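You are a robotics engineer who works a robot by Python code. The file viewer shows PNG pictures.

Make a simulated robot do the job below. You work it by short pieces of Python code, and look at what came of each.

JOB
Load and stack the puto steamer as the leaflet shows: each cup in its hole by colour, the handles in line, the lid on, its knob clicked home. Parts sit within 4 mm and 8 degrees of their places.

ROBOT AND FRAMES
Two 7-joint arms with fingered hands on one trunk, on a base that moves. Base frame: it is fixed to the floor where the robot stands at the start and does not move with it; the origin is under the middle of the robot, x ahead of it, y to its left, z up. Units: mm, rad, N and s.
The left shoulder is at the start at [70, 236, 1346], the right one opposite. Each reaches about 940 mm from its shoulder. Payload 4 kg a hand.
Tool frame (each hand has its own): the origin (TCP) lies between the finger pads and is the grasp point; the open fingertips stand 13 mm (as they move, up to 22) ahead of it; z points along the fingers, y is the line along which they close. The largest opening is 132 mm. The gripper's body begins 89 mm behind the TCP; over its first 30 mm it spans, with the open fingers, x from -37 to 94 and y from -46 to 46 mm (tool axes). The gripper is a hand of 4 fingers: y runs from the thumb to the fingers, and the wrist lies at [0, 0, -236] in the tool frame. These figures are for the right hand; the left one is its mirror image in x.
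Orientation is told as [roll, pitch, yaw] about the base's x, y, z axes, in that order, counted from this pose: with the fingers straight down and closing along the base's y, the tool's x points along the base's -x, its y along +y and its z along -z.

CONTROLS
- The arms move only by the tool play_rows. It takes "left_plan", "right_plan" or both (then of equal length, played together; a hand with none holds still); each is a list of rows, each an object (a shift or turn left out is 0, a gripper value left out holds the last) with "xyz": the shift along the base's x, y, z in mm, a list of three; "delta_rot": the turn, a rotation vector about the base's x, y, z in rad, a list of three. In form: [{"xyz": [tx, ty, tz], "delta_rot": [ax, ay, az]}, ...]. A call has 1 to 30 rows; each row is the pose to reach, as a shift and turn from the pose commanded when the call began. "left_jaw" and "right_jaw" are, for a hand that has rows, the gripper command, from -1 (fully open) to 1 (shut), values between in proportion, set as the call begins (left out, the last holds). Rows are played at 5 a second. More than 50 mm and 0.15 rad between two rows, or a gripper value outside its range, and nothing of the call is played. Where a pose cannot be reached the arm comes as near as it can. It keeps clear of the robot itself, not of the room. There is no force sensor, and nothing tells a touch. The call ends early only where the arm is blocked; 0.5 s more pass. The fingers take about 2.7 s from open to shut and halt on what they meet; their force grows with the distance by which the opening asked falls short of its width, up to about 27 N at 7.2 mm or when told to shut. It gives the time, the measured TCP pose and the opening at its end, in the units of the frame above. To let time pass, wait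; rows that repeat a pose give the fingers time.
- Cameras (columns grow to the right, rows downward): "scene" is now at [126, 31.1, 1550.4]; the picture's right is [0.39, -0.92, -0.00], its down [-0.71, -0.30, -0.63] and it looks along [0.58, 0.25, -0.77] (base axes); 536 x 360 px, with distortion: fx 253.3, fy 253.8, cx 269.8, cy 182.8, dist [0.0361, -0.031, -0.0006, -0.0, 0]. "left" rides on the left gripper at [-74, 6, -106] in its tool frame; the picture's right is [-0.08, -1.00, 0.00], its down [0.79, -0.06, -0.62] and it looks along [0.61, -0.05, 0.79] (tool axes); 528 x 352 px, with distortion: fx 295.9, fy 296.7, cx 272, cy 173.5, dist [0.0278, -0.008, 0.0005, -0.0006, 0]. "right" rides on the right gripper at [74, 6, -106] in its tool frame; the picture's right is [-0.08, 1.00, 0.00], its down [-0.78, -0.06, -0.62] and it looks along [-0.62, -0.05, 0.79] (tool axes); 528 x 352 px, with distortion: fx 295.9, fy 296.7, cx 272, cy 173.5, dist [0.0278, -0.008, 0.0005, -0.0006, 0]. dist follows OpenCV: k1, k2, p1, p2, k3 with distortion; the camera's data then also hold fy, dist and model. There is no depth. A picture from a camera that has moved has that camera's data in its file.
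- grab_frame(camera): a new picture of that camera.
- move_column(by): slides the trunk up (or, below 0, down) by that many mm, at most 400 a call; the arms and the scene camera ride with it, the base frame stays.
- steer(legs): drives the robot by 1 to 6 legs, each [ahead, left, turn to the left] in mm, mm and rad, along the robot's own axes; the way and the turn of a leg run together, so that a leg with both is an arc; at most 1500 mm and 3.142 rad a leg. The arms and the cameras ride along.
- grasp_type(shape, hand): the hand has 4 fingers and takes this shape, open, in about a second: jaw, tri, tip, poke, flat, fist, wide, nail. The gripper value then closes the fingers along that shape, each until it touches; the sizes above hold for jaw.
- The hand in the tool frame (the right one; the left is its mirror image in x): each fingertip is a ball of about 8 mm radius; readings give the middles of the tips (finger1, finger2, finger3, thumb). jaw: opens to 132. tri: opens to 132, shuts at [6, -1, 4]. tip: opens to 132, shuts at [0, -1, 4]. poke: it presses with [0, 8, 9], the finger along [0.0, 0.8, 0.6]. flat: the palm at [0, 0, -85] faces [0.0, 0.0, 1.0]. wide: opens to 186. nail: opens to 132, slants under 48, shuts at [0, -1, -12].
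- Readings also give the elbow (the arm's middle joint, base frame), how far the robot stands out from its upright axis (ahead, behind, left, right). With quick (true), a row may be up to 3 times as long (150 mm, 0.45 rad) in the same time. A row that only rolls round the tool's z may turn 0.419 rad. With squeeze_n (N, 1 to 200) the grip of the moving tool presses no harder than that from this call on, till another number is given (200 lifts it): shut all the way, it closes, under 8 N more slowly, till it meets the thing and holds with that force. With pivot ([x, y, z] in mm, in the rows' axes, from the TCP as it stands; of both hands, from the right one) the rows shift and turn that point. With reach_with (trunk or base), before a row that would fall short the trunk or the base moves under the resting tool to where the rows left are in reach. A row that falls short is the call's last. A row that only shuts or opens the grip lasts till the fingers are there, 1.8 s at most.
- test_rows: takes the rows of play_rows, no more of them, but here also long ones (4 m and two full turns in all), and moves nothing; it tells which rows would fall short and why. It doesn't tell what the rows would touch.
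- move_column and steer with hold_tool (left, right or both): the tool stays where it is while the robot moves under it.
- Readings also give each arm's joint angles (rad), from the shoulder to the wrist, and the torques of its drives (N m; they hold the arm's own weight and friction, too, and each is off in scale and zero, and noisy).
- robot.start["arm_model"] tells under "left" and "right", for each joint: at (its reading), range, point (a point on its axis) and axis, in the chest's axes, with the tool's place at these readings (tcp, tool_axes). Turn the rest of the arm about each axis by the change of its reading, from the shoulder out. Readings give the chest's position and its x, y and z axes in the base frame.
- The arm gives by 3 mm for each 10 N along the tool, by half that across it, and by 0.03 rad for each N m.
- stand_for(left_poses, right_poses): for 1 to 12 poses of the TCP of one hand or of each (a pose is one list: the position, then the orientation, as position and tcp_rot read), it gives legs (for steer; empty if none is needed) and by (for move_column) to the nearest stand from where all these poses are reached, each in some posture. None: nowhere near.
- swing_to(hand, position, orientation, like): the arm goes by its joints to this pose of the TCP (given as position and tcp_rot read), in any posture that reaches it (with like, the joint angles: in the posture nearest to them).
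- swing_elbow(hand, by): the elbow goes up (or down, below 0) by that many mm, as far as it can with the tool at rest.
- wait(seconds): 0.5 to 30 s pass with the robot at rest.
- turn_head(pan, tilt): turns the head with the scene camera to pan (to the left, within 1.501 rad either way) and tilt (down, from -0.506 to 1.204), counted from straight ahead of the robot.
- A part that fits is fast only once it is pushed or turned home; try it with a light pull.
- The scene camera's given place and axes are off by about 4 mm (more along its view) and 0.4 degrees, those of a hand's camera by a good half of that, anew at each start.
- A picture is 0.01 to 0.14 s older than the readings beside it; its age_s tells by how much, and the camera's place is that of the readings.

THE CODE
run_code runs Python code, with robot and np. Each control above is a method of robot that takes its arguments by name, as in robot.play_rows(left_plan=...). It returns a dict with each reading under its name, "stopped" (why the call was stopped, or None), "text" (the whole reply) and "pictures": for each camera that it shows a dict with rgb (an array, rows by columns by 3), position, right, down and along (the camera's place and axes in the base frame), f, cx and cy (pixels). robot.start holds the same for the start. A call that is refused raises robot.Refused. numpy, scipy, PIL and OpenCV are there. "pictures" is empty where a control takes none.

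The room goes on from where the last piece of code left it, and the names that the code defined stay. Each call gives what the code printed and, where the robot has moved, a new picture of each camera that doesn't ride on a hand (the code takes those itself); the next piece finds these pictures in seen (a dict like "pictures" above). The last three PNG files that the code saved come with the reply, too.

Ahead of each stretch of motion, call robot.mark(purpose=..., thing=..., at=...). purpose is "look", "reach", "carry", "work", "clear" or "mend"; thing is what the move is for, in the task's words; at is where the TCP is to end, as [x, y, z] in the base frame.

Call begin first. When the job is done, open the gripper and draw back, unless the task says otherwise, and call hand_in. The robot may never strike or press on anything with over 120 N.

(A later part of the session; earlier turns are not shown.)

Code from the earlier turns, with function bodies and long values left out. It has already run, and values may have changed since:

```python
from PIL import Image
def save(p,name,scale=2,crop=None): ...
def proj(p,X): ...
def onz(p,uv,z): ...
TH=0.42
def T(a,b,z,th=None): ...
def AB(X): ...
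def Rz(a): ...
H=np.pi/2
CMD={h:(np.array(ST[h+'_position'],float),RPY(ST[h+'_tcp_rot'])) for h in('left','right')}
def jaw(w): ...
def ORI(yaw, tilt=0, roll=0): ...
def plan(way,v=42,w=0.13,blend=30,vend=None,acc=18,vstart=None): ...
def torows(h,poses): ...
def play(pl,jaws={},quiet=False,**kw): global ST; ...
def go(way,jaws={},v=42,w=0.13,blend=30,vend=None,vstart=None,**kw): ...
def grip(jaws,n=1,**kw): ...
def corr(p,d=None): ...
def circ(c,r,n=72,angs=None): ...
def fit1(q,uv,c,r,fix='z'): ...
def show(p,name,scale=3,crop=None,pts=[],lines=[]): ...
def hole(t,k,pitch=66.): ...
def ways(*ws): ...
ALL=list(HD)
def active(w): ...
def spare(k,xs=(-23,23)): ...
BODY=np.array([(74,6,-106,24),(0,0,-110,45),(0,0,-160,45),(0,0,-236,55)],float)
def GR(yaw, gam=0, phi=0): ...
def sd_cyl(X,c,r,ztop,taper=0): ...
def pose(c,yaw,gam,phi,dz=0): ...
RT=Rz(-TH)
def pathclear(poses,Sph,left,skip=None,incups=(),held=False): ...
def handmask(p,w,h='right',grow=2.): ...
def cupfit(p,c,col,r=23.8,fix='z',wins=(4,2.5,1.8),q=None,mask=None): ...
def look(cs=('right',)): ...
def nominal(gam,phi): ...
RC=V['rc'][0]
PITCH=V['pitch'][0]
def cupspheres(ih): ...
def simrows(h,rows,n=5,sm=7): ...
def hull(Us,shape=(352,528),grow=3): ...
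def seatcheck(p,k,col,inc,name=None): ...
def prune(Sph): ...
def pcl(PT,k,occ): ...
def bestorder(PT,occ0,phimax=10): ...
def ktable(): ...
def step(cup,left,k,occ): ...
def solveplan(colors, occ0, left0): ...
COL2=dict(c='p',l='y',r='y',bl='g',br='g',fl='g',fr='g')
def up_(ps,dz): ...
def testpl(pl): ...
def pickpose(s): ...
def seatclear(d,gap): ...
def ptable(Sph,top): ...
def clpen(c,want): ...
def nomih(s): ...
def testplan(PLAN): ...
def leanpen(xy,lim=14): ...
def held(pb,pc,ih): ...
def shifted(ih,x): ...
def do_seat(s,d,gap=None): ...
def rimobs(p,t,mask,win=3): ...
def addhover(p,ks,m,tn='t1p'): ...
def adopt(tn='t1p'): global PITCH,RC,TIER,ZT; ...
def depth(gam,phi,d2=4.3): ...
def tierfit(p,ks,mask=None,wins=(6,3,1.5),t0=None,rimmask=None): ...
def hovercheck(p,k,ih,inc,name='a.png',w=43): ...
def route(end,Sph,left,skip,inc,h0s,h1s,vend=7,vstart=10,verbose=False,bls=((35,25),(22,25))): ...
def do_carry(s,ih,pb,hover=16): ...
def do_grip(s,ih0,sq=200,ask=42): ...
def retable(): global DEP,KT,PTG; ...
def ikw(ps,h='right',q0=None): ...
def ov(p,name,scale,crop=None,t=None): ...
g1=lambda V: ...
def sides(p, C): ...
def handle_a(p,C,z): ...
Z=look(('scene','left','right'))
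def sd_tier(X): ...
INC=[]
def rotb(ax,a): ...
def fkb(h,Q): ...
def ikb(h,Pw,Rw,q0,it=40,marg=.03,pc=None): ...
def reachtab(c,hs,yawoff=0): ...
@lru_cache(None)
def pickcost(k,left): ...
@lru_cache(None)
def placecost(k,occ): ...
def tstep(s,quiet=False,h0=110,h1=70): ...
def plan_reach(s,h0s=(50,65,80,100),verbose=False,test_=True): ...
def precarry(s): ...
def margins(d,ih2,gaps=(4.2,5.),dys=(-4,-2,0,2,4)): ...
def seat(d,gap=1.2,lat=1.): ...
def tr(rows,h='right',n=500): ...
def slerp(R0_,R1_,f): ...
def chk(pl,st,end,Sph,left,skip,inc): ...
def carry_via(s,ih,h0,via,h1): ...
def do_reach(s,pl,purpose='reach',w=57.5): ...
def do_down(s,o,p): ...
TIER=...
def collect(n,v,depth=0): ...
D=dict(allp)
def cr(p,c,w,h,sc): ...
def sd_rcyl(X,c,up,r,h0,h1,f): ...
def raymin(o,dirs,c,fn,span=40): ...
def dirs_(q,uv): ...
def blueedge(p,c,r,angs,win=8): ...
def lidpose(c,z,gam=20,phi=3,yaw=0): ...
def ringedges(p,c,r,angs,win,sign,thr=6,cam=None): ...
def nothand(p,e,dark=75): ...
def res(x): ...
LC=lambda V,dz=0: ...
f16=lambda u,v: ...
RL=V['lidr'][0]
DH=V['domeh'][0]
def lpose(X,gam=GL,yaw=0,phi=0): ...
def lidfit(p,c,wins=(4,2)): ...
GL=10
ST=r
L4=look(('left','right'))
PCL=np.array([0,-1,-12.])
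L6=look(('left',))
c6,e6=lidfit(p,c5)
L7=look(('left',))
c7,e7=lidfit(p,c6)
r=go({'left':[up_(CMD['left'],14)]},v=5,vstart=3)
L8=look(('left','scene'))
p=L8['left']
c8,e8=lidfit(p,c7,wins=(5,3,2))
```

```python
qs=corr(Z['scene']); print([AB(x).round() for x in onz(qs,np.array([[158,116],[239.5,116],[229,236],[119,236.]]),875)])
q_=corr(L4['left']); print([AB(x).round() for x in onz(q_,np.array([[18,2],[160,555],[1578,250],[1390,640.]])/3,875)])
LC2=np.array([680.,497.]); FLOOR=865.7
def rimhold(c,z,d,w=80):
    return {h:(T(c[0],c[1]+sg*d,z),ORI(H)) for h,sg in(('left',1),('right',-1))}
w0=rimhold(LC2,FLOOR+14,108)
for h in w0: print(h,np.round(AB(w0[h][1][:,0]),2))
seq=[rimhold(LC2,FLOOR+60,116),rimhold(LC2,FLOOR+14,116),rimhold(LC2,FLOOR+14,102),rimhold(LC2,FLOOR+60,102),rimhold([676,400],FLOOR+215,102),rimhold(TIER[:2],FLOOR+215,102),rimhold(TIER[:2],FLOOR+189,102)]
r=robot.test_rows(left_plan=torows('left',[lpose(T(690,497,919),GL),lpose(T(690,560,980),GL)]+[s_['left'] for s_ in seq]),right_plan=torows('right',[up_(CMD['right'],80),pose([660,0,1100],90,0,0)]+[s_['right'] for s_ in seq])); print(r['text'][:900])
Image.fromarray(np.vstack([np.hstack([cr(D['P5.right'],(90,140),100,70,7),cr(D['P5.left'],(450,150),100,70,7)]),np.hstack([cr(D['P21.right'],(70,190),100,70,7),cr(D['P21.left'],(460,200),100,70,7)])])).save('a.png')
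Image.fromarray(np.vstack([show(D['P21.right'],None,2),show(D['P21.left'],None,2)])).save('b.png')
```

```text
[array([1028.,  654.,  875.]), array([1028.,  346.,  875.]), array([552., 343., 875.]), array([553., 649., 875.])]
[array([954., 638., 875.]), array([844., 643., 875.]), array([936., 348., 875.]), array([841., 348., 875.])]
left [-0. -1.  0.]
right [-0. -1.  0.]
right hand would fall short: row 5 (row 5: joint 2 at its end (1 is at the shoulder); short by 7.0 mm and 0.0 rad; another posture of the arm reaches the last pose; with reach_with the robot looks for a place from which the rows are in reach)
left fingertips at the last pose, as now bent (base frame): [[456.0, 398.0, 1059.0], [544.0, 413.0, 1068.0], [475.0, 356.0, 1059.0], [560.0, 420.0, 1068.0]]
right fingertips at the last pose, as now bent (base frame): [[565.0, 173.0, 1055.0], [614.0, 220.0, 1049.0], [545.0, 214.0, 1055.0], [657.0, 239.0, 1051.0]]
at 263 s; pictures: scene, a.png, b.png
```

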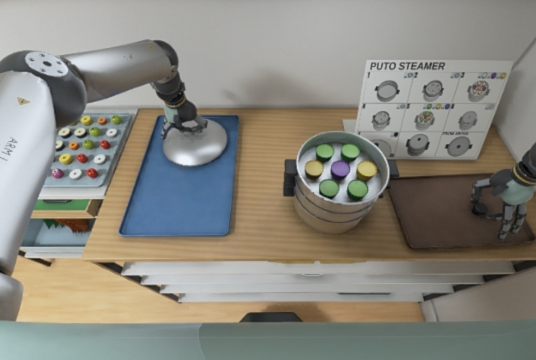

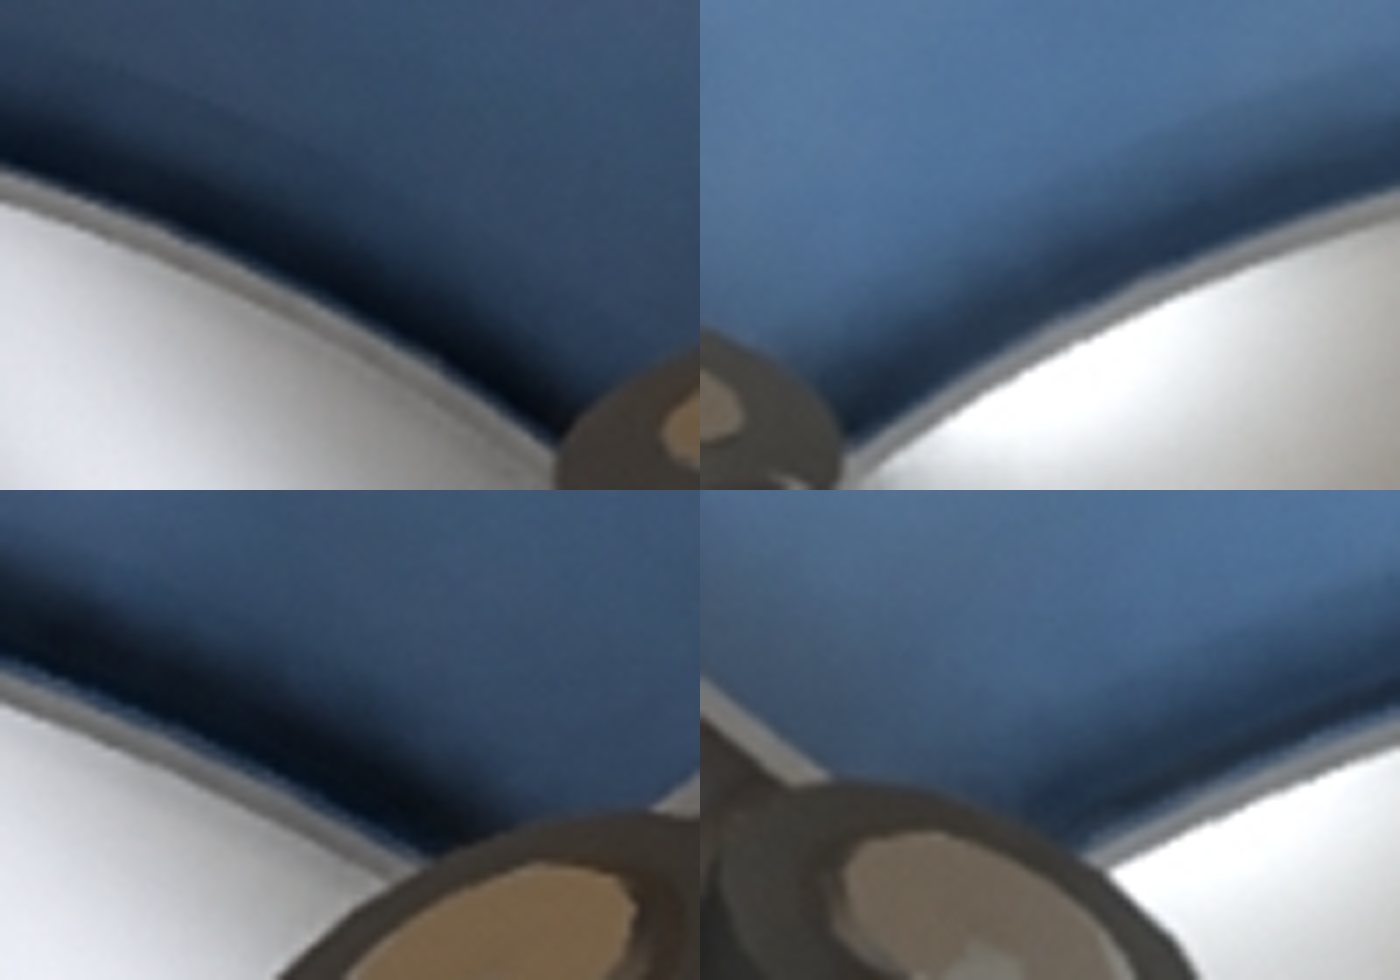

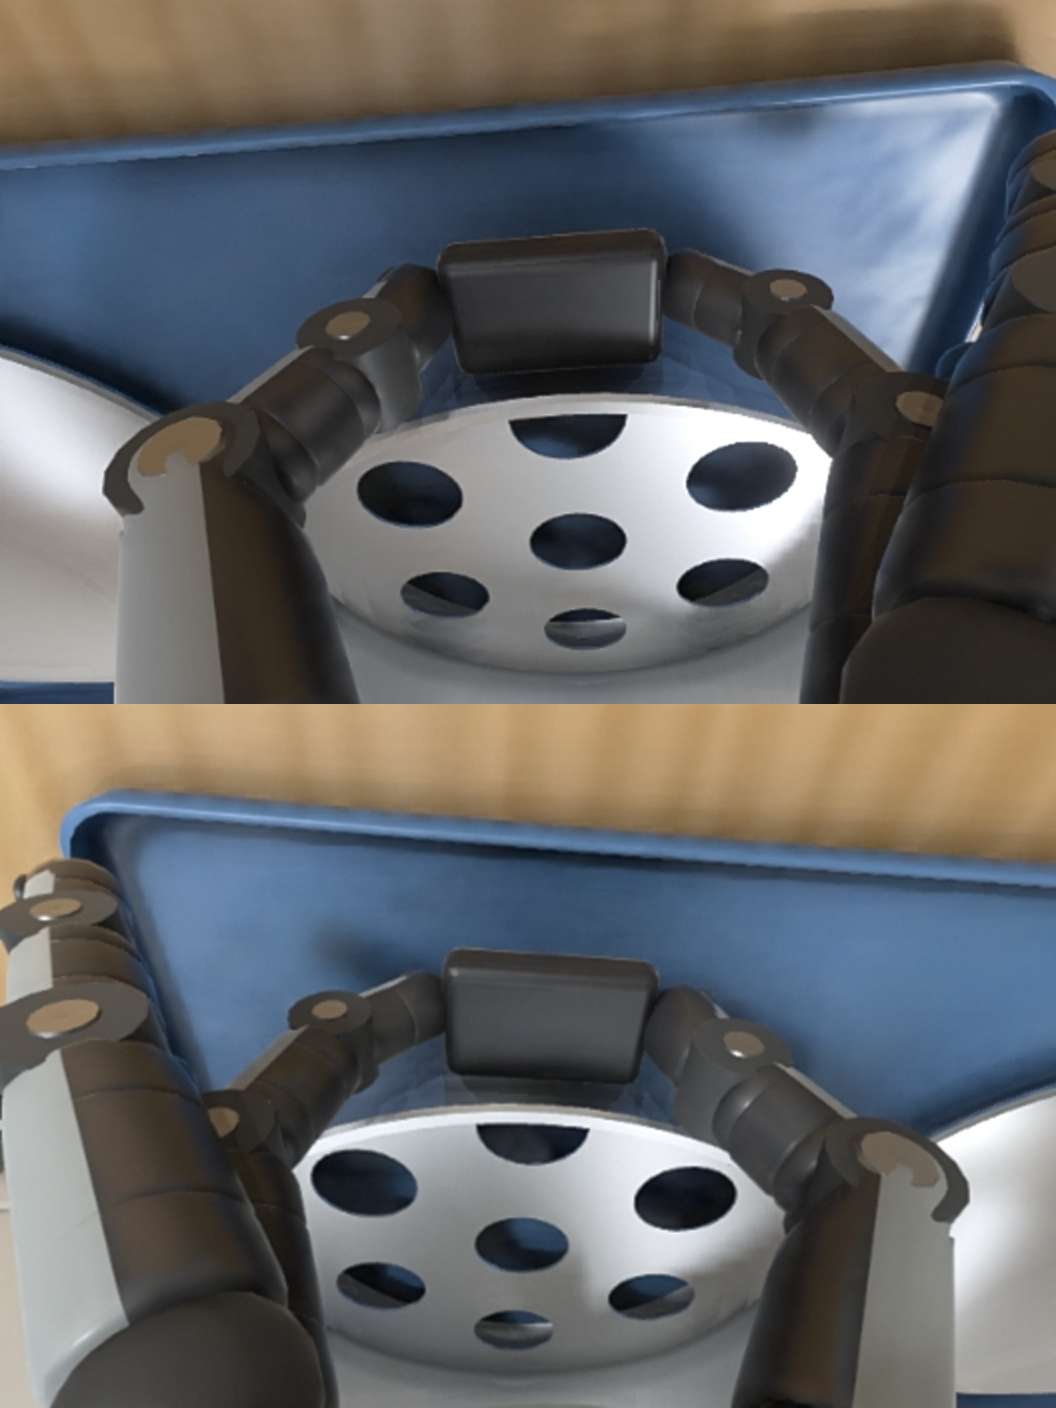

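```python
PCR=np.array([0,-.5,4.5])
def rimhold(c,z,d,g=8,phi=0):
    o={}
    for h,sg in(('left',1),('right',-1)):
        R=Rz(TH)@GR(90,-sg*g,phi); o[h]=(T(c[0],c[1]+sg*d,z)-R@PCR,R)
    return o
for c_,g_ in(((680,490),6),((680,492),10),((665,492),8),((700,492),8)):
    seq=[rimhold(c_,FLOOR+55,114,g_),rimhold(c_,FLOOR+8,114,g_),rimhold(c_,FLOOR+8,100,g_),rimhold(c_,FLOOR+55,100,g_),rimhold([676,400],FLOOR+210,100,g_),rimhold(TIER[:2],FLOOR+210,100,g_),rimhold(TIER[:2],FLOOR+184,100,g_)]
    r=robot.test_rows(left_plan=torows('left',[lpose(T(690,497,919),GL),lpose(T(690,560,980),GL)]+[s_['left'] for s_ in seq]),right_plan=torows('right',[up_(CMD['right'],80),pose([660,0,1100],90,0,0)]+[s_['right'] for s_ in seq])); print(c_,g_,r['text'].split('\n')[0][:300])
    for h in('right','left'):
        Q=np.array([[1.9,.2,-2.1,1.5,-1.2,.2,0]])
        for s_ in(seq[2],seq[4],seq[5]):
            Q,e=ikb(h,s_[h][0][None],s_[h][1][None],Q,it=25,marg=.03); print('   ',h,Q[0].round(2),e.round(1),AB(s_[h][1][:,2]).round(2))
```

```text
(680, 490) 6 every row is in reach
    right [ 1.51 -0.33 -2.15  0.98 -0.95  0.26 -0.14] [0.] [ 0.    0.1  -0.99]
    right [ 1.9   0.05 -1.89  1.53 -1.16  0.35 -0.04] [0.] [ 0.    0.1  -0.99]
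    right [ 2.06  0.9  -2.11  1.9  -1.25  0.29 -0.6 ] [0.] [ 0.    0.1  -0.99]
    left [ 1.74  0.86 -2.4   1.58 -0.8   0.18 -0.86] [0.] [-0.   -0.1  -0.99]
    left [ 2.14  0.84 -2.24  1.88 -1.15  0.34 -0.58] [0.] [-0.   -0.1  -0.99]
    left [ 1.96  0.02 -1.97  1.56 -1.08  0.39  0.  ] [0.] [-0.   -0.1  -0.99]
(680, 492) 10 every row is in reach
    right [ 1.51 -0.26 -2.12  1.06 -0.89  0.22 -0.14] [0.] [ 0.    0.17 -0.98]
    right [ 1.89  0.11 -1.89  1.59 -1.1   0.32 -0.03] [0.] [ 0.    0.17 -0.98]
    right [ 2.06  0.94 -2.12  1.89 -1.2   0.32 -0.63] [0.] [ 0.    0.17 -0.98]
    left [ 1.73  0.9  -2.39  1.55 -0.76  0.24 -0.91] [0.] [-0.   -0.17 -0.98]
    left [ 2.13  0.89 -2.24  1.87 -1.11  0.37 -0.62] [0.] [-0.   -0.17 -0.98]
    left [ 1.95  0.09 -1.96  1.61 -1.01  0.36  0.01] [0.] [-0.   -0.17 -0.98]
(665, 492) 8 every row is in reach
    right [ 1.51 -0.28 -2.12  1.09 -0.92  0.2  -0.1 ] [0.] [ 0.    0.14 -0.99]
    right [ 1.9   0.08 -1.9   1.56 -1.13  0.34 -0.03] [0.] [ 0.    0.14 -0.99]
    right [ 2.06  0.92 -2.12  1.89 -1.22  0.31 -0.61] [0.] [ 0.    0.14 -0.99]
    left [ 1.74  0.92 -2.4   1.62 -0.78  0.18 -0.88] [0.] [-0.   -0.14 -0.99]
    left [ 2.13  0.86 -2.24  1.88 -1.13  0.35 -0.6 ] [0.] [-0.   -0.14 -0.99]
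    left [ 1.95  0.06 -1.96  1.59 -1.05  0.38  0.  ] [0.] [-0.   -0.14 -0.99]
(700, 492) 8 every row is in reach
    right [ 1.49 -0.33 -2.16  0.9  -0.92  0.3  -0.19] [0.] [ 0.    0.14 -0.99]
    right [ 1.89  0.08 -1.88  1.56 -1.14  0.33 -0.04] [0.] [ 0.    0.14 -0.99]
    right [ 2.04  0.92 -2.1   1.89 -1.24  0.3  -0.62] [0.] [ 0.    0.14 -0.99]
    left [ 1.72  0.84 -2.39  1.49 -0.78  0.26 -0.89] [0.] [-0.   -0.14 -0.99]
    left [ 2.14  0.86 -2.25  1.88 -1.13  0.36 -0.6 ] [0.] [-0.   -0.14 -0.99]
    left [ 1.96  0.06 -1.96  1.59 -1.04  0.38  0.01] [0.] [-0.   -0.14 -0.99]
at 263 s; pictures: scene
```

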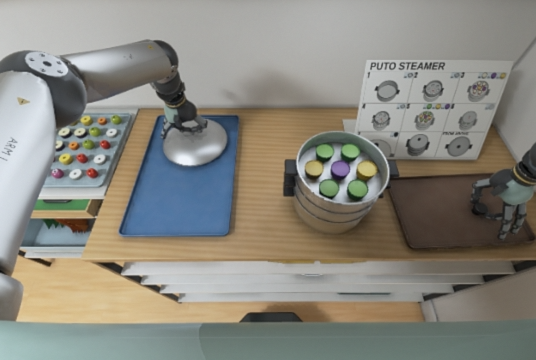

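```python
LC2=np.array([685.,492.]); GH=8; WR=80
p0,R0_=CMD['left']; s0=AB(c8); dzz=-11.6
rows=[(7,0,0),(13,0,-3),(13.5,0,-9),(13,0,dzz),(10,0,dzz),(4,0,dzz)]
L=s0[0]-LC2[0]-9.7+4-.6; st_=np.array([12,20,26,28,28,28,26,21,15,8,3.]); cs=np.cumsum(st_)/st_.sum()
rows+=[(4-L*f,(LC2[1]-s0[1]+.7)*f,dzz) for f in cs]
pl={'left':[(p0+T(*r_),R0_) for r_ in rows]}
pR=plan({'right':[up_(CMD['right'],40),pose([650,-190,1105],100,0,0),pose([665,-20,1115],92,4,0)]},blend=[25,70],vstart=8)['right']
n=len(rows); print(n,len(pR)); assert len(pR)<=n-2
pl['right']=[CMD['right']]*(n-len(pR))+pR
Sph=np.vstack([active(80),spare(102),BODY]); print(pathclear(simrows('right',pl['right'],n=2,sm=8),Sph,[],'knob',INC).round())
assert testpl(pl)
robot.mark(purpose='mend',thing='lid: slide it within reach of both hands',at=list(pl['left'][-1][0]))
r=play(pl,{'right':jaw(WR)}); print(r['left_fingertips'],r['right_fingertips'])
L9=look(('left','right','scene')); p=L9['left']; pt,Rt=p['tcp']
save(L9['right'],'c.png',2)
try:
    c9,e9=lidfit(p,T(*AB(pt+Rt@PCL)[:2]+[-9.7,0],875.8),wins=(8,4,2)); show(p,'a.png',2,pts=[e9])
except Exception as e: print(e); save(p,'a.png',2)
```

```text
17 15
[12. 12. 12. 12. 12. 12. 12. 13. 15. 18. 22. 27. 34. 42. 44. 44. 44. 44. 44. 44. 44. 44. 44. 44. 44. 44. 44. 44. 44. 44. 44. 44. 44. 44. 44. 44. 44. 56. 57.
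 58. 58. 59. 59. 59.]
left abz [696.05 493.57 907.  ] err [-0.93 -0.28  1.16] rot err [-2.  1.  2.] open 0.1
right abz [ 665.59  -20.26 1118.6 ] err [ 0.78  0.04 -0.59] rot err [ 0.  2. -1.] open 80.2
t 267.3 stopped None chest [ 172.4   227.14 1352.9 ]
[[-22.6, 89.4, -3.2], [0.8, 5.8, -11.0], [22.9, 89.9, -3.0], [0.3, -9.1, -13.3]] [[23.0, 103.4, -12.0], [0.4, 48.2, 5.7], [-23.4, 103.5, -11.6], [0.4, -48.5, 4.5]]
lid rim [682.38 495.05 875.6 ] 72 0.13 | stud base - pinch centre [-12.39   2.21  -9.32]
at 267 s; pictures: scene, c.png, a.png
```

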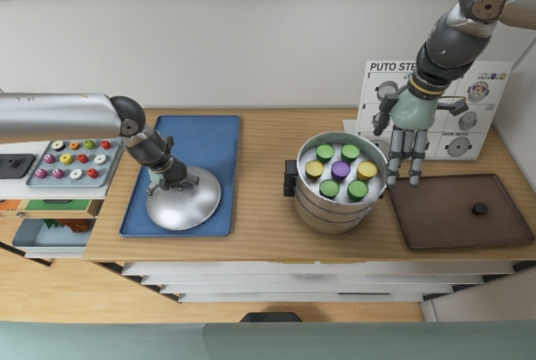

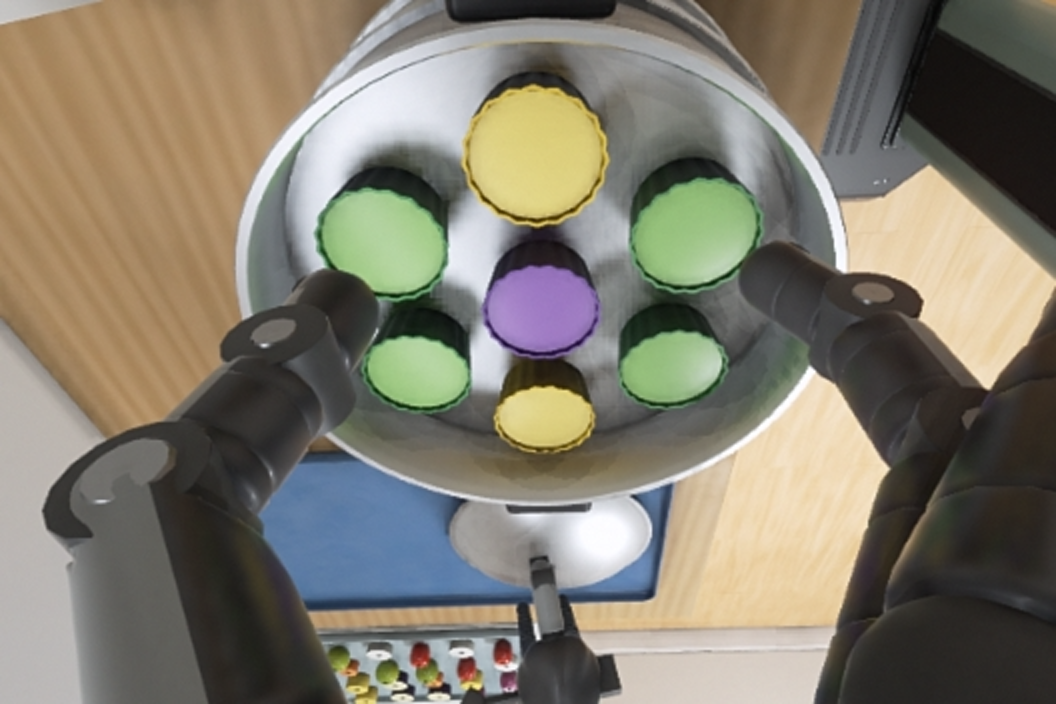

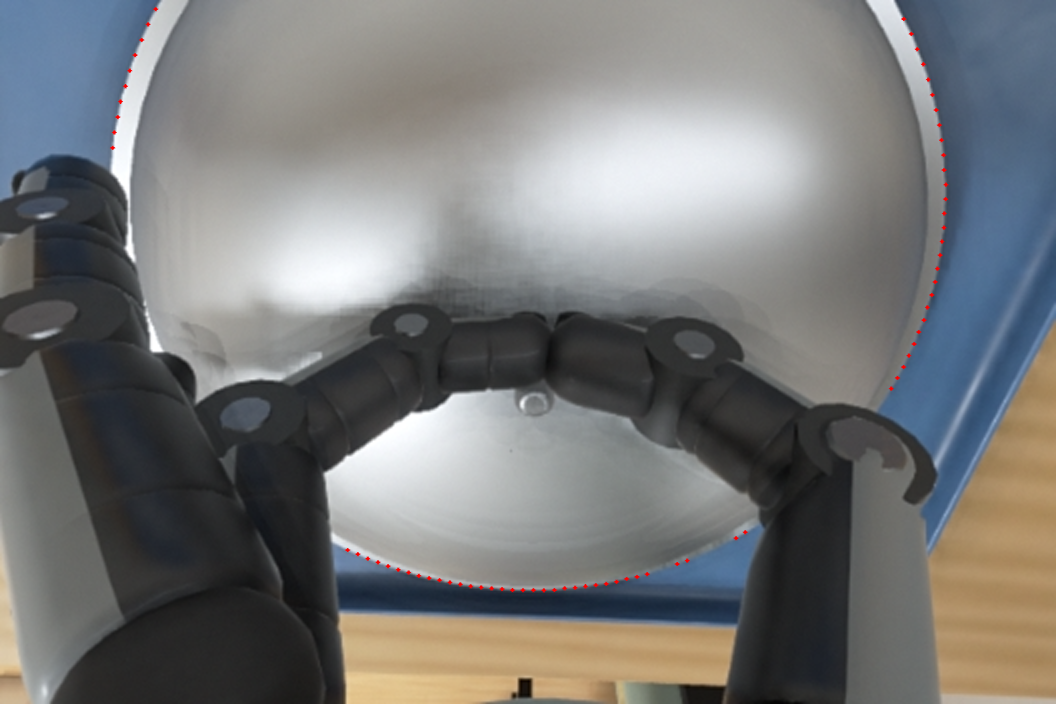

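```python
pr=L9['right']; qr=corr(pr); m0=handmask(pr,80,grow=3)
t9,E9,res9=tierfit(pr,[],m0,rimmask=m0); print('tier 2 seen',t9,t9-TIER,res9)
for k in ALL:
    h_=hole(t9,k,PITCH)+[0,0,23]; o_=cupfit(pr,h_,COL2[k],r=RC,fix='zr',wins=(3,2,1.5),mask=m0); o2=cupfit(pr,o_[0],COL2[k],r=RC,fix='r',wins=(1.5,),mask=m0)
    print(k,COL2[k],AB(o_[0]-h_)[:2].round(1),'free z',round(o2[0][2]-h_[2],1),len(o_[2]))
LC2=AB(c9)[:2]; ZF=875.7
def sd_lid(X,c,zf=None):
    zf=ZF if zf is None else zf; rr=np.hypot(X[...,0]-c[0],X[...,1]-c[1]); Rd=(106.3**2+DH**2)/(2*DH)
    d1=np.maximum(np.hypot(rr,X[...,2]-(zf+DH-Rd))-Rd,zf-X[...,2]); dr=rr-RL; dz=X[...,2]-zf
    d2=np.where((dr>0)&(dz>0),np.hypot(dr,dz),np.maximum(dr,dz)); return np.minimum(np.minimum(d1,d2),sd_cyl(X,c,4.7,zf+DH+9.5))
def lidclear(ps,Sph,c,zf=None): return np.array([(sd_lid((Sph[:,:3]@R.T+p)@RT.T,c,zf)-Sph[:,3]).min() for p,R in ps])
hv=rimhold(LC2,FLOOR+38,114,GH); hv2=rimhold(LC2,FLOOR+85,114,GH)
way={'left':[up_(CMD['left'],42),hv2['left'],hv['left']],'right':[pose([675,240,1100],90,GH,0),hv2['right'],hv['right']]}
pL=plan({'left':way['left']},blend=[15,25],vend=10,vstart=12)['left']; pR=plan({'right':way['right']},blend=[70,30],vend=10)['right']; print(len(pL),len(pR))
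n=max(len(pL),len(pR)); pl={'left':(pL+[pL[-1]]*n)[:n],'right':([CMD['right']]*n+pR)[-n:]}
SL=np.vstack([active(80),spare(102),BODY*[-1,1,1,1]])
print('left-lid',lidclear(simrows('left',pl['left'],n=1,sm=4),SL,LC2).round()); ps=simrows('right',pl['right'],n=2,sm=8)
print('right-stack',pathclear(ps,Sph,[],'knob',INC).round()); print('right-lid',lidclear(ps,Sph,LC2).round()[-12:])
print('hands apart',[round(min(np.linalg.norm((SL[:,:3]@a[1].T+a[0])[:,None]-(Sph[:,:3]@b[1].T+b[0])[None],axis=2).__sub__(SL[:,3:]+Sph[:,3]).ravel())) for a,b in zip(pl['left'],pl['right'])]); print(testpl(pl))
```

```text
tier 2 seen [ 671.     52.89 1010.14   -1.14] [-0.71  0.36  0.51  0.  ] 0.08628162596715042
c p [ 0.2 -0.8] free z 1.9 65
l y [ 0.7 -1.1] free z 0.4 100
r y [ 0.6 -0.1] free z -1.0 87
bl g [-0.6 -0.2] free z -0.1 73
br g [ 0.5 -1.1] free z 1.2 52
fl g [0.4 0.5] free z 0.4 89
fr g [ 0.1 -1.4] free z -1.2 75
18 15
left-lid [-10. -10.  -8.  -0.  10.  21.  29.  33.  34.  34.  36.  38.  40.  44.  47.  51.  54.  53.  47.  39.  30.  24.  22.  22.]
right-stack [59. 59. 59. 59. 59. 59. 59. 59. 59. 59. 60. 54. 44. 44. 44. 44. 44. 44. 44. 44. 44. 44. 44. 44. 44. 44. 44. 44. 44. 44. 44. 44. 44. 44. 44. 44. 44. 44. 44.
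 40. 36. 33. 30. 29. 29. 29.]
right-lid [85. 71. 58. 48. 39. 33. 28. 25. 24. 23. 22. 22.]
hands apart [428, 426, 431, 426, 406, 376, 347, 319, 291, 264, 240, 225, 210, 188, 170, 170, 170, 170]
True
at 267 s; pictures: scene
```

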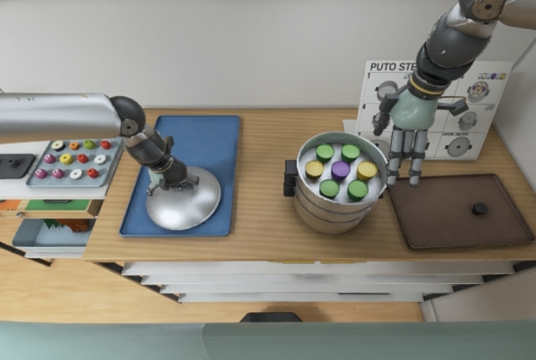

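```python
robot.mark(purpose='reach',thing='lid, by its rim with both hands',at=list(rimhold(LC2,FLOOR+9,108,GH)['left'][0]))
r=play(pl,{'left':jaw(WR),'right':jaw(WR)},squeeze_n=200); print(r['left_fingertips'],r['right_fingertips'],r['left_joint torques'],r['right_joint torques'])
M1=look(('left','right','scene'))
def lidedge(p,c,wins=(3,1.5),half=50,mask=None):
    q=corr(p); v=AB(np.array(q['position']))[:2]-AB(c)[:2]; an=np.degrees(np.arctan2(v[1],v[0]))
    for w_ in wins:
        e=ringedges(p,c,RL,np.arange(an-half,an+half,1.),w_,-1,12); e=nothand(p,e); c,_,f=fit1(q,e,c,RL,'zr')
    e=e[abs(f)<.6]; c,_,f=fit1(q,e,c,RL,'zr'); return c,e,f
for h,n_ in(('left','a.png'),('right','b.png')):
    p=M1[h]; c_,e_,f=lidedge(p,T(*LC2,ZF)); print(h,AB(c_),len(e_),np.median(abs(f))); q=corr(p)
    show(p,n_,3,pts=[e_],lines=[proj(q,circ(c_+[0,0,DH+z],4.6)) for z in(0,7.5)])
```

```text
left abz [681.62 609.87 908.7 ] err [-0.26  0.19  0.54] rot err [-6.  1.  0.] open 79.8
right abz [681.22 379.18 908.7 ] err [-0.66 -1.24  0.54] rot err [-4.  0. -5.] open 80.2
t 272.0 stopped None chest [ 172.46  229.96 1352.6 ]
[[-22.9, 102.1, -11.9], [-0.3, 48.1, 4.7], [22.8, 103.5, -12.7], [-0.4, -50.3, 3.2]] [[23.0, 103.4, -12.0], [0.4, 48.2, 5.7], [-23.4, 103.5, -11.6], [0.4, -48.5, 4.5]] [14.52, -0.32, 5.61, -0.84, 0.0, 0.23, 0.08] [17.95, 0.07, 5.68, -1.87, 0.37, -0.06, -0.03]
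left [682.57 495.46 875.7 ] 51 0.113501560087889
right [682.42 494.75 875.7 ] 49 0.15617013251624842
at 272 s; pictures: scene, a.png, b.png
```

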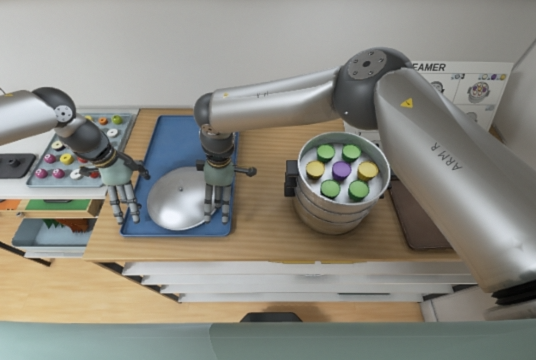

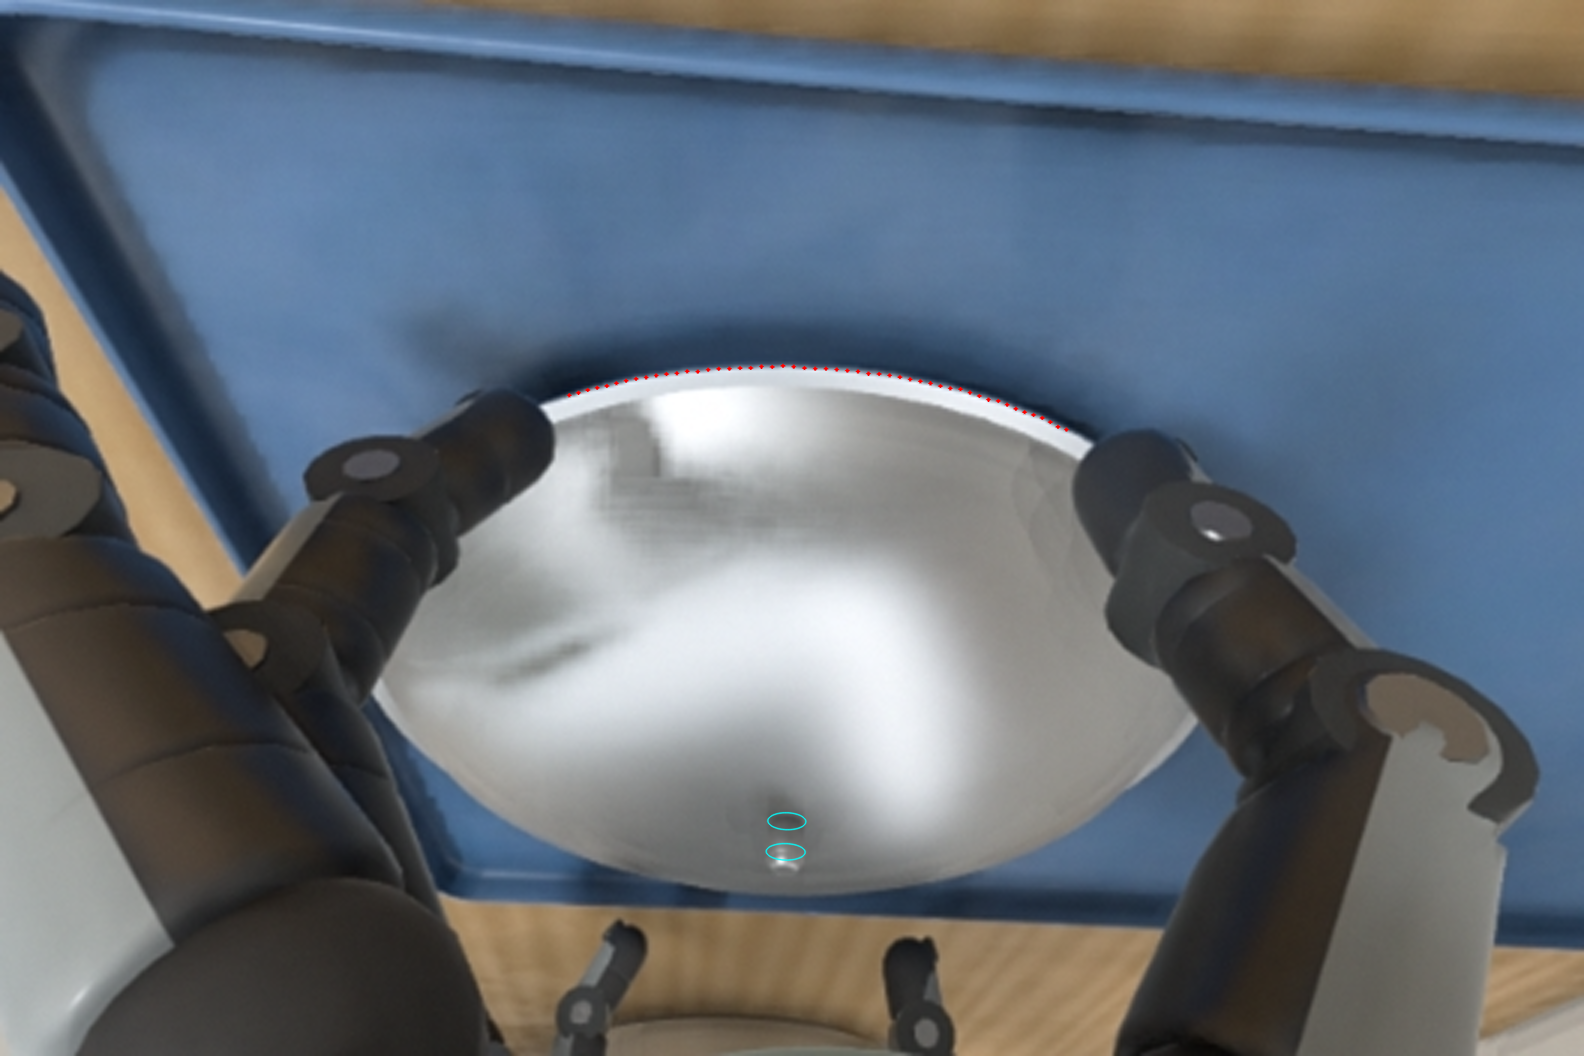

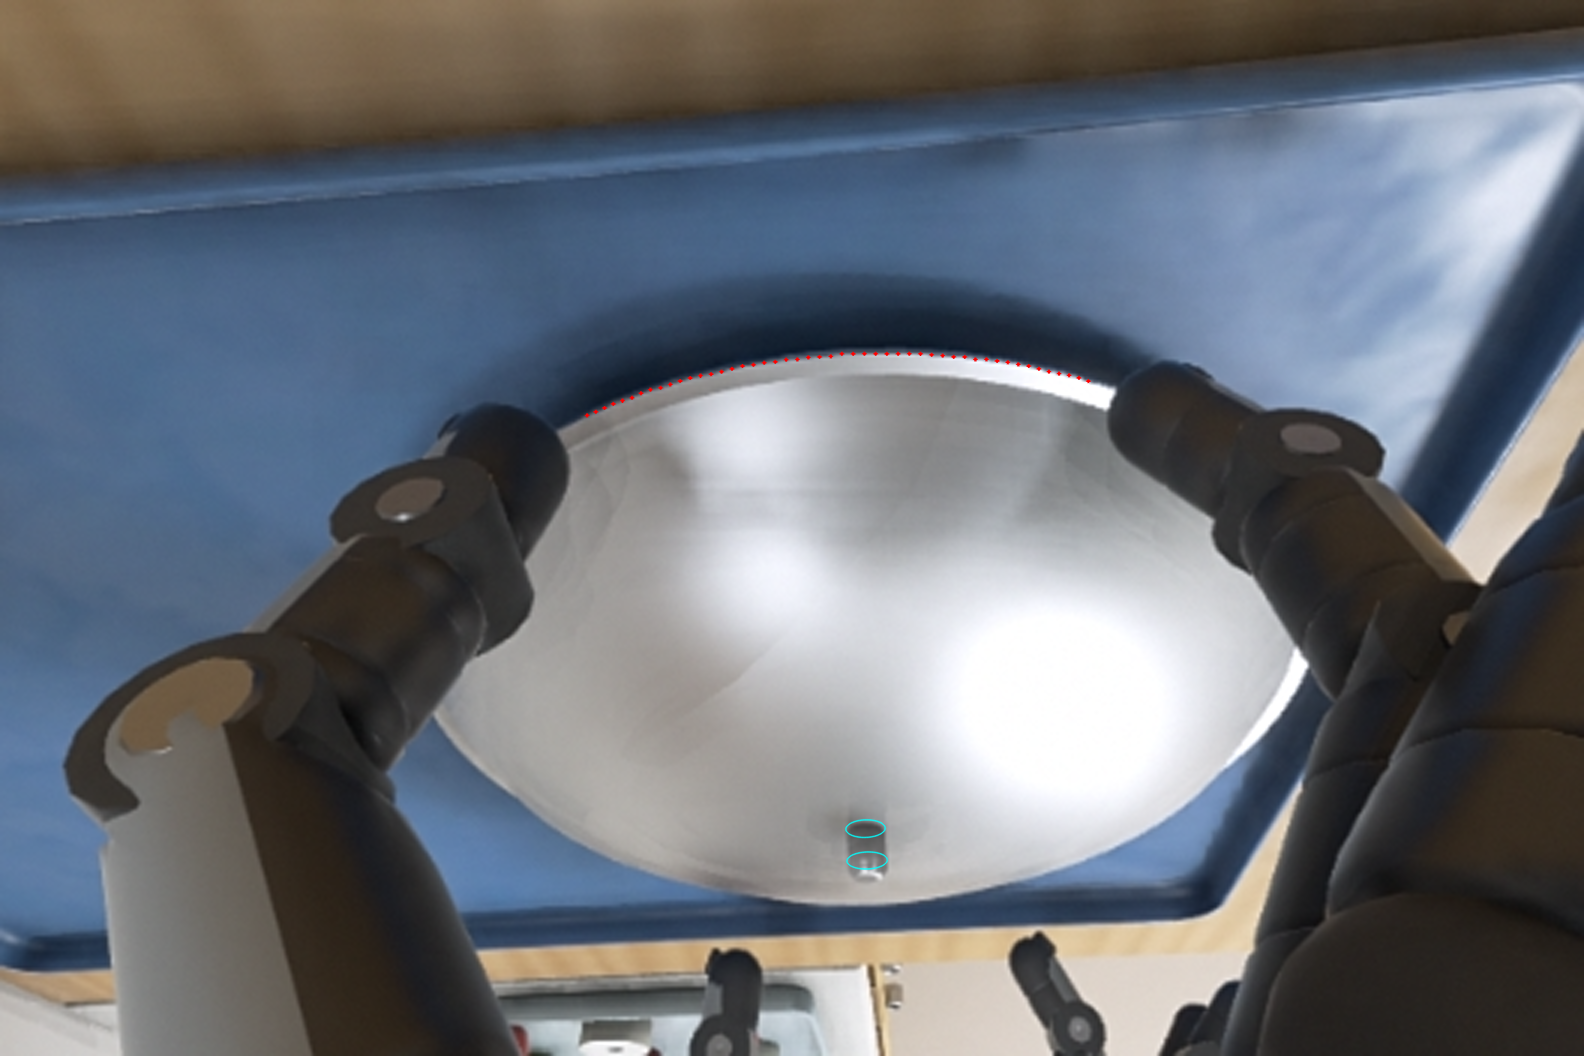

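```python
pl_,pr_=M1['left'],M1['right']; ql,qr=corr(pl_),corr(pr_)
def tipsW(h): 
    pt,Rt=M1[h]['tcp']; return [pt+Rt@np.array(ST[h+'_fingertips'][i]) for i in(1,3)]
def ball(q,X,r):
    v=X-np.array(q['position']); v/=np.linalg.norm(v); u=np.cross(v,[0,0,1.]); u/=np.linalg.norm(u); w_=np.cross(v,u); an=np.linspace(0,2*np.pi,40)
    return proj(q,X+r*(np.outer(np.cos(an),u)+np.outer(np.sin(an),w_)))
ims=[]
for p,q,o_ in((pl_,ql,'right'),(pr_,qr,'left')):
    for X,r_ in zip(tipsW(o_),(8,9)):
        uv=proj(q,X[None])[0]; x0=int(uv[0]-20); y0=int(min(uv[1]-20,312)); ims.append(show(p,None,10,(x0,y0,x0+40,y0+40),lines=[ball(q,X,r_)])[::-1])
st1=[cr(p,proj(q,T(*LC2,ZF+DH+5)[None])[0],40,40,20)[::-1] for p,q in((pl_,ql),(pr_,qr))]
Image.fromarray(np.vstack([np.hstack(ims),np.hstack(st1)])).save('a.png')
Image.fromarray(np.vstack([cr(pl_,(265,125),100,40,14)[::-1],cr(pr_,(290,120),100,40,14)[::-1]])).save('b.png')
```

```text
at 272 s; pictures: a.png, b.png
```

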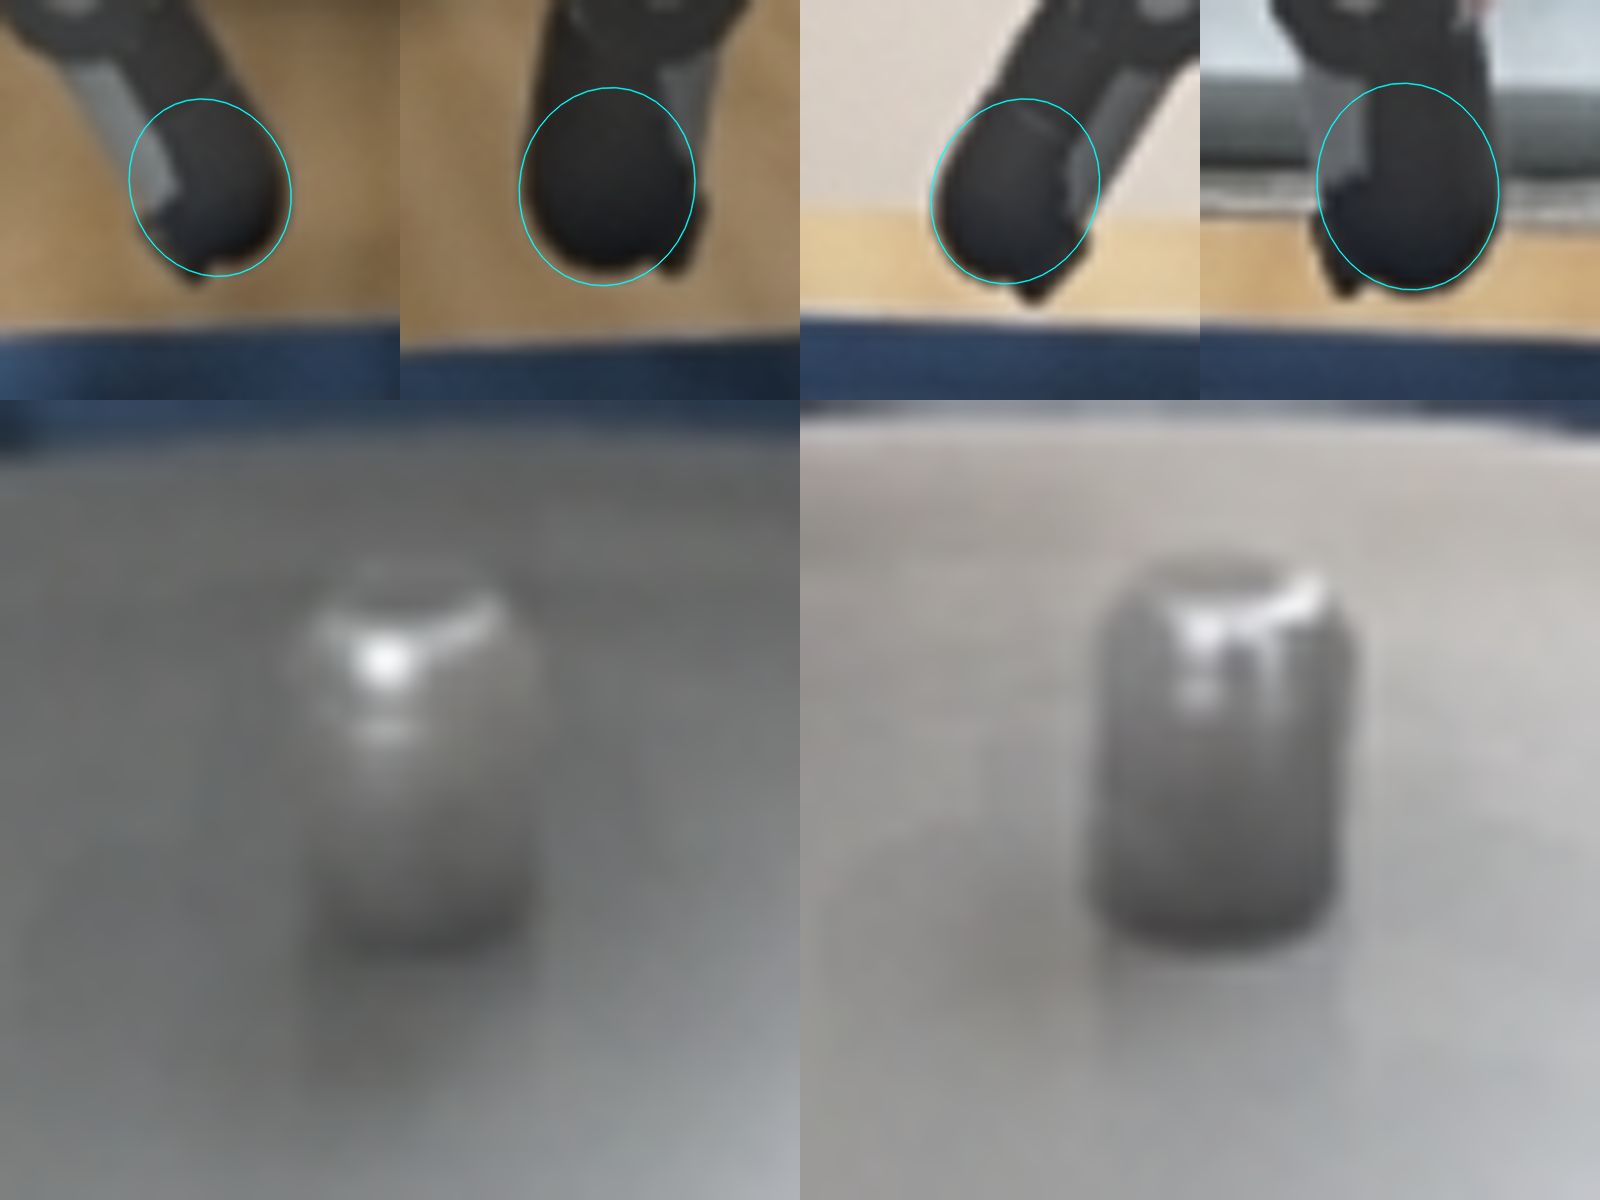

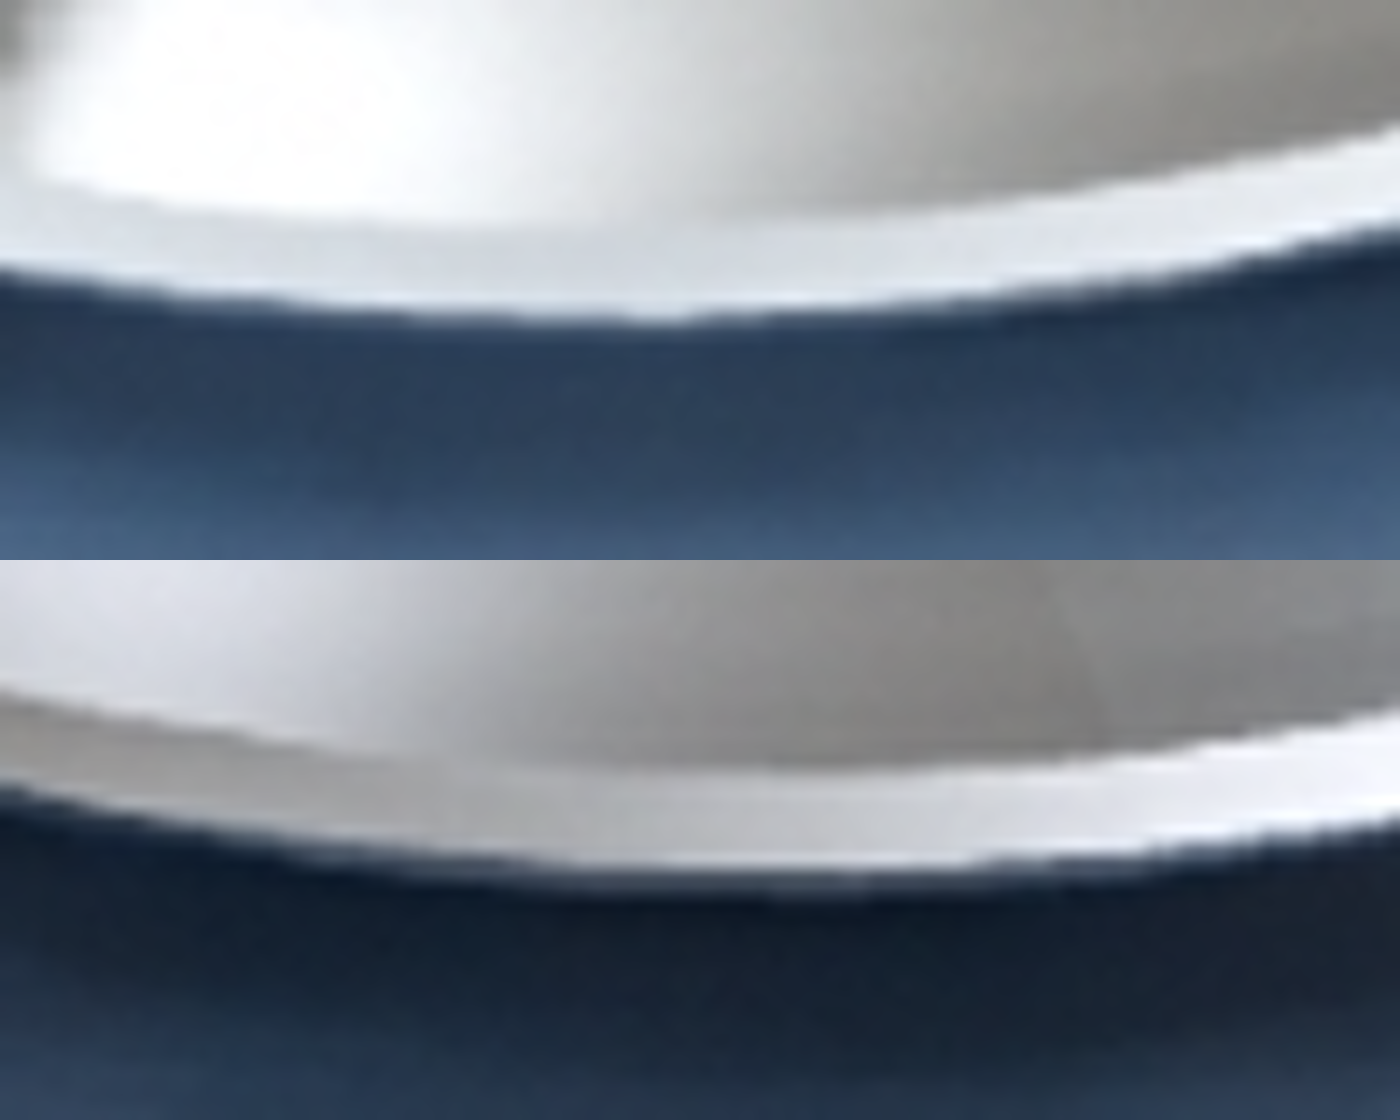

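```python
LC2=np.array([682.45,495.1]); ZB=873.3
def rh(c,z,d): return rimhold(c,z,d,GH,1.)
r=go(ways(rh(LC2,ZB+14,113.5),rh(LC2,ZB+1.5,112.5),rh(LC2,ZB,109.5)),v=10,blend=2,vend=2,vstart=10); print(r['left_fingertips'],r['right_fingertips'],r['left_joint torques'],r['right_joint torques'])
def holdlook(c,name='a.png'):
    M=look(('left','right','scene')); ims=[]; out={}
    for h in('left','right'):
        p=M[h]; q=corr(p); pt,Rt=p['tcp']; c_,e_,f=lidedge(p,c,wins=(6,3,1.5),half=22)
        # stud top for height: joint fit of rim edge and stud position is done by eye on the overlay
        rel=AB(pt+Rt@PCR-c_); out[h]=(c_,e_,rel); print(h,'lid',AB(c_),len(e_),np.median(abs(f)).round(2),'pads - flange top centre',rel)
        ims.append(show(p,None,3,(110,90,450,352),pts=[e_],lines=[proj(q,circ(c_+[0,0,DH+z],4.6)) for z in(0,8.3)]))
    Image.fromarray(np.hstack(ims)).save(name); return M,out
M2,o2=holdlook(T(*LC2,ZF))
```

```text
left abz [681.65 606.02 878.4 ] err [-0.38  0.79  0.64] rot err [-1.  1.  2.] open 79.8
right abz [683.01 383.2  877.1 ] err [ 0.99 -1.77 -0.66] rot err [-6. -4. -3.] open 80.3
t 273.6 stopped None chest [ 171.16  228.03 1350.5 ]
[[-22.9, 102.1, -11.9], [-0.3, 48.1, 4.7], [22.8, 103.5, -12.7], [-0.4, -50.3, 3.2]] [[23.0, 103.4, -12.0], [0.4, 48.2, 5.7], [-23.4, 103.5, -11.6], [0.4, -48.5, 4.5]] [14.33, 1.35, 4.94, -0.41, -0.12, 0.27, 0.02] [16.55, -1.95, 4.94, -2.07, 0.36, -0.08, -0.08]
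left lid [682.76 496.17 875.7 ] 34 0.11 pads - flange top centre [ -1.02 109.72  -1.13]
right lid [683.15 493.92 875.7 ] 35 0.11 pads - flange top centre [   0.09 -109.35   -2.46]
at 274 s; pictures: scene
```

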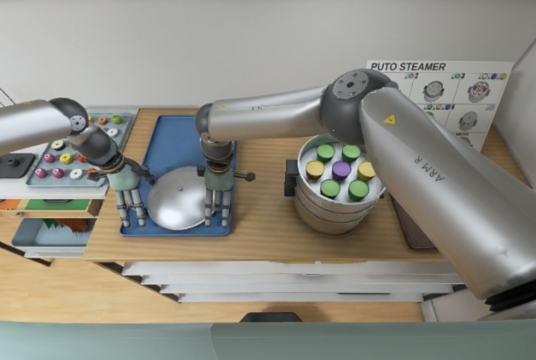

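```python
ZB=871.8; DS=103.5
r=go(ways(rh(LC2,ZB,109),rh(LC2,ZB,DS)),v=2.5,blend=.5); print(r['left_fingertips'],r['right_fingertips'],r['left_joint torques'],r['right_joint torques'])
def holdlook(c):
    M=look(('left','right','scene')); out={}
    for h,n_ in(('left','a.png'),('right','b.png')):
        p=M[h]; q=corr(p); pt,Rt=p['tcp']
        try:
            c_,e_,f=lidedge(p,c,wins=(8,3,1.5),half=20); rel=AB(pt+Rt@PCR-c_); out[h]=(c_,e_,rel); print(h,'lid',AB(c_),len(e_),np.median(abs(f)).round(2),'pads - flange top centre',rel)
            show(p,n_,3,(90,60,470,352),pts=[e_],lines=[proj(q,circ(c_+[0,0,DH+z],4.6)) for z in(0,8.3)])
        except Exception as e: print(h,'no fit'); show(p,n_,3,(90,60,470,352))
    return M,out
M3,o3=holdlook(T(*LC2,ZF))
```

```text
left abz [681.64 602.3  877.6 ] err [-0.39  3.07  1.34] rot err [ 5. -5. 11.] open 81.3
right abz [682.1  387.77 876.8 ] err [ 0.07 -3.2   0.54] rot err [-10.  -5.  -6.] open 80.0
t 274.7 stopped None chest [ 170.95  229.76 1351.6 ]
[[-22.9, 102.1, -11.9], [-0.3, 48.1, 4.7], [22.8, 103.5, -12.7], [0.4, -50.0, 4.6]] [[23.0, 103.4, -12.0], [-0.1, 48.0, 5.3], [-23.4, 103.5, -11.6], [0.2, -50.0, 3.2]] [11.57, -3.31, 5.64, 0.83, 0.97, 1.34, -0.08] [15.11, -6.91, 6.18, -0.93, 2.05, 0.35, -0.15]
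left lid [682.78 495.96 875.7 ] 34 0.1 pads - flange top centre [ -0.83 106.14  -1.67]
right lid [681.86 494.5  875.7 ] 34 0.11 pads - flange top centre [   1.04 -105.53   -2.72]
at 275 s; pictures: scene, a.png, b.png
```

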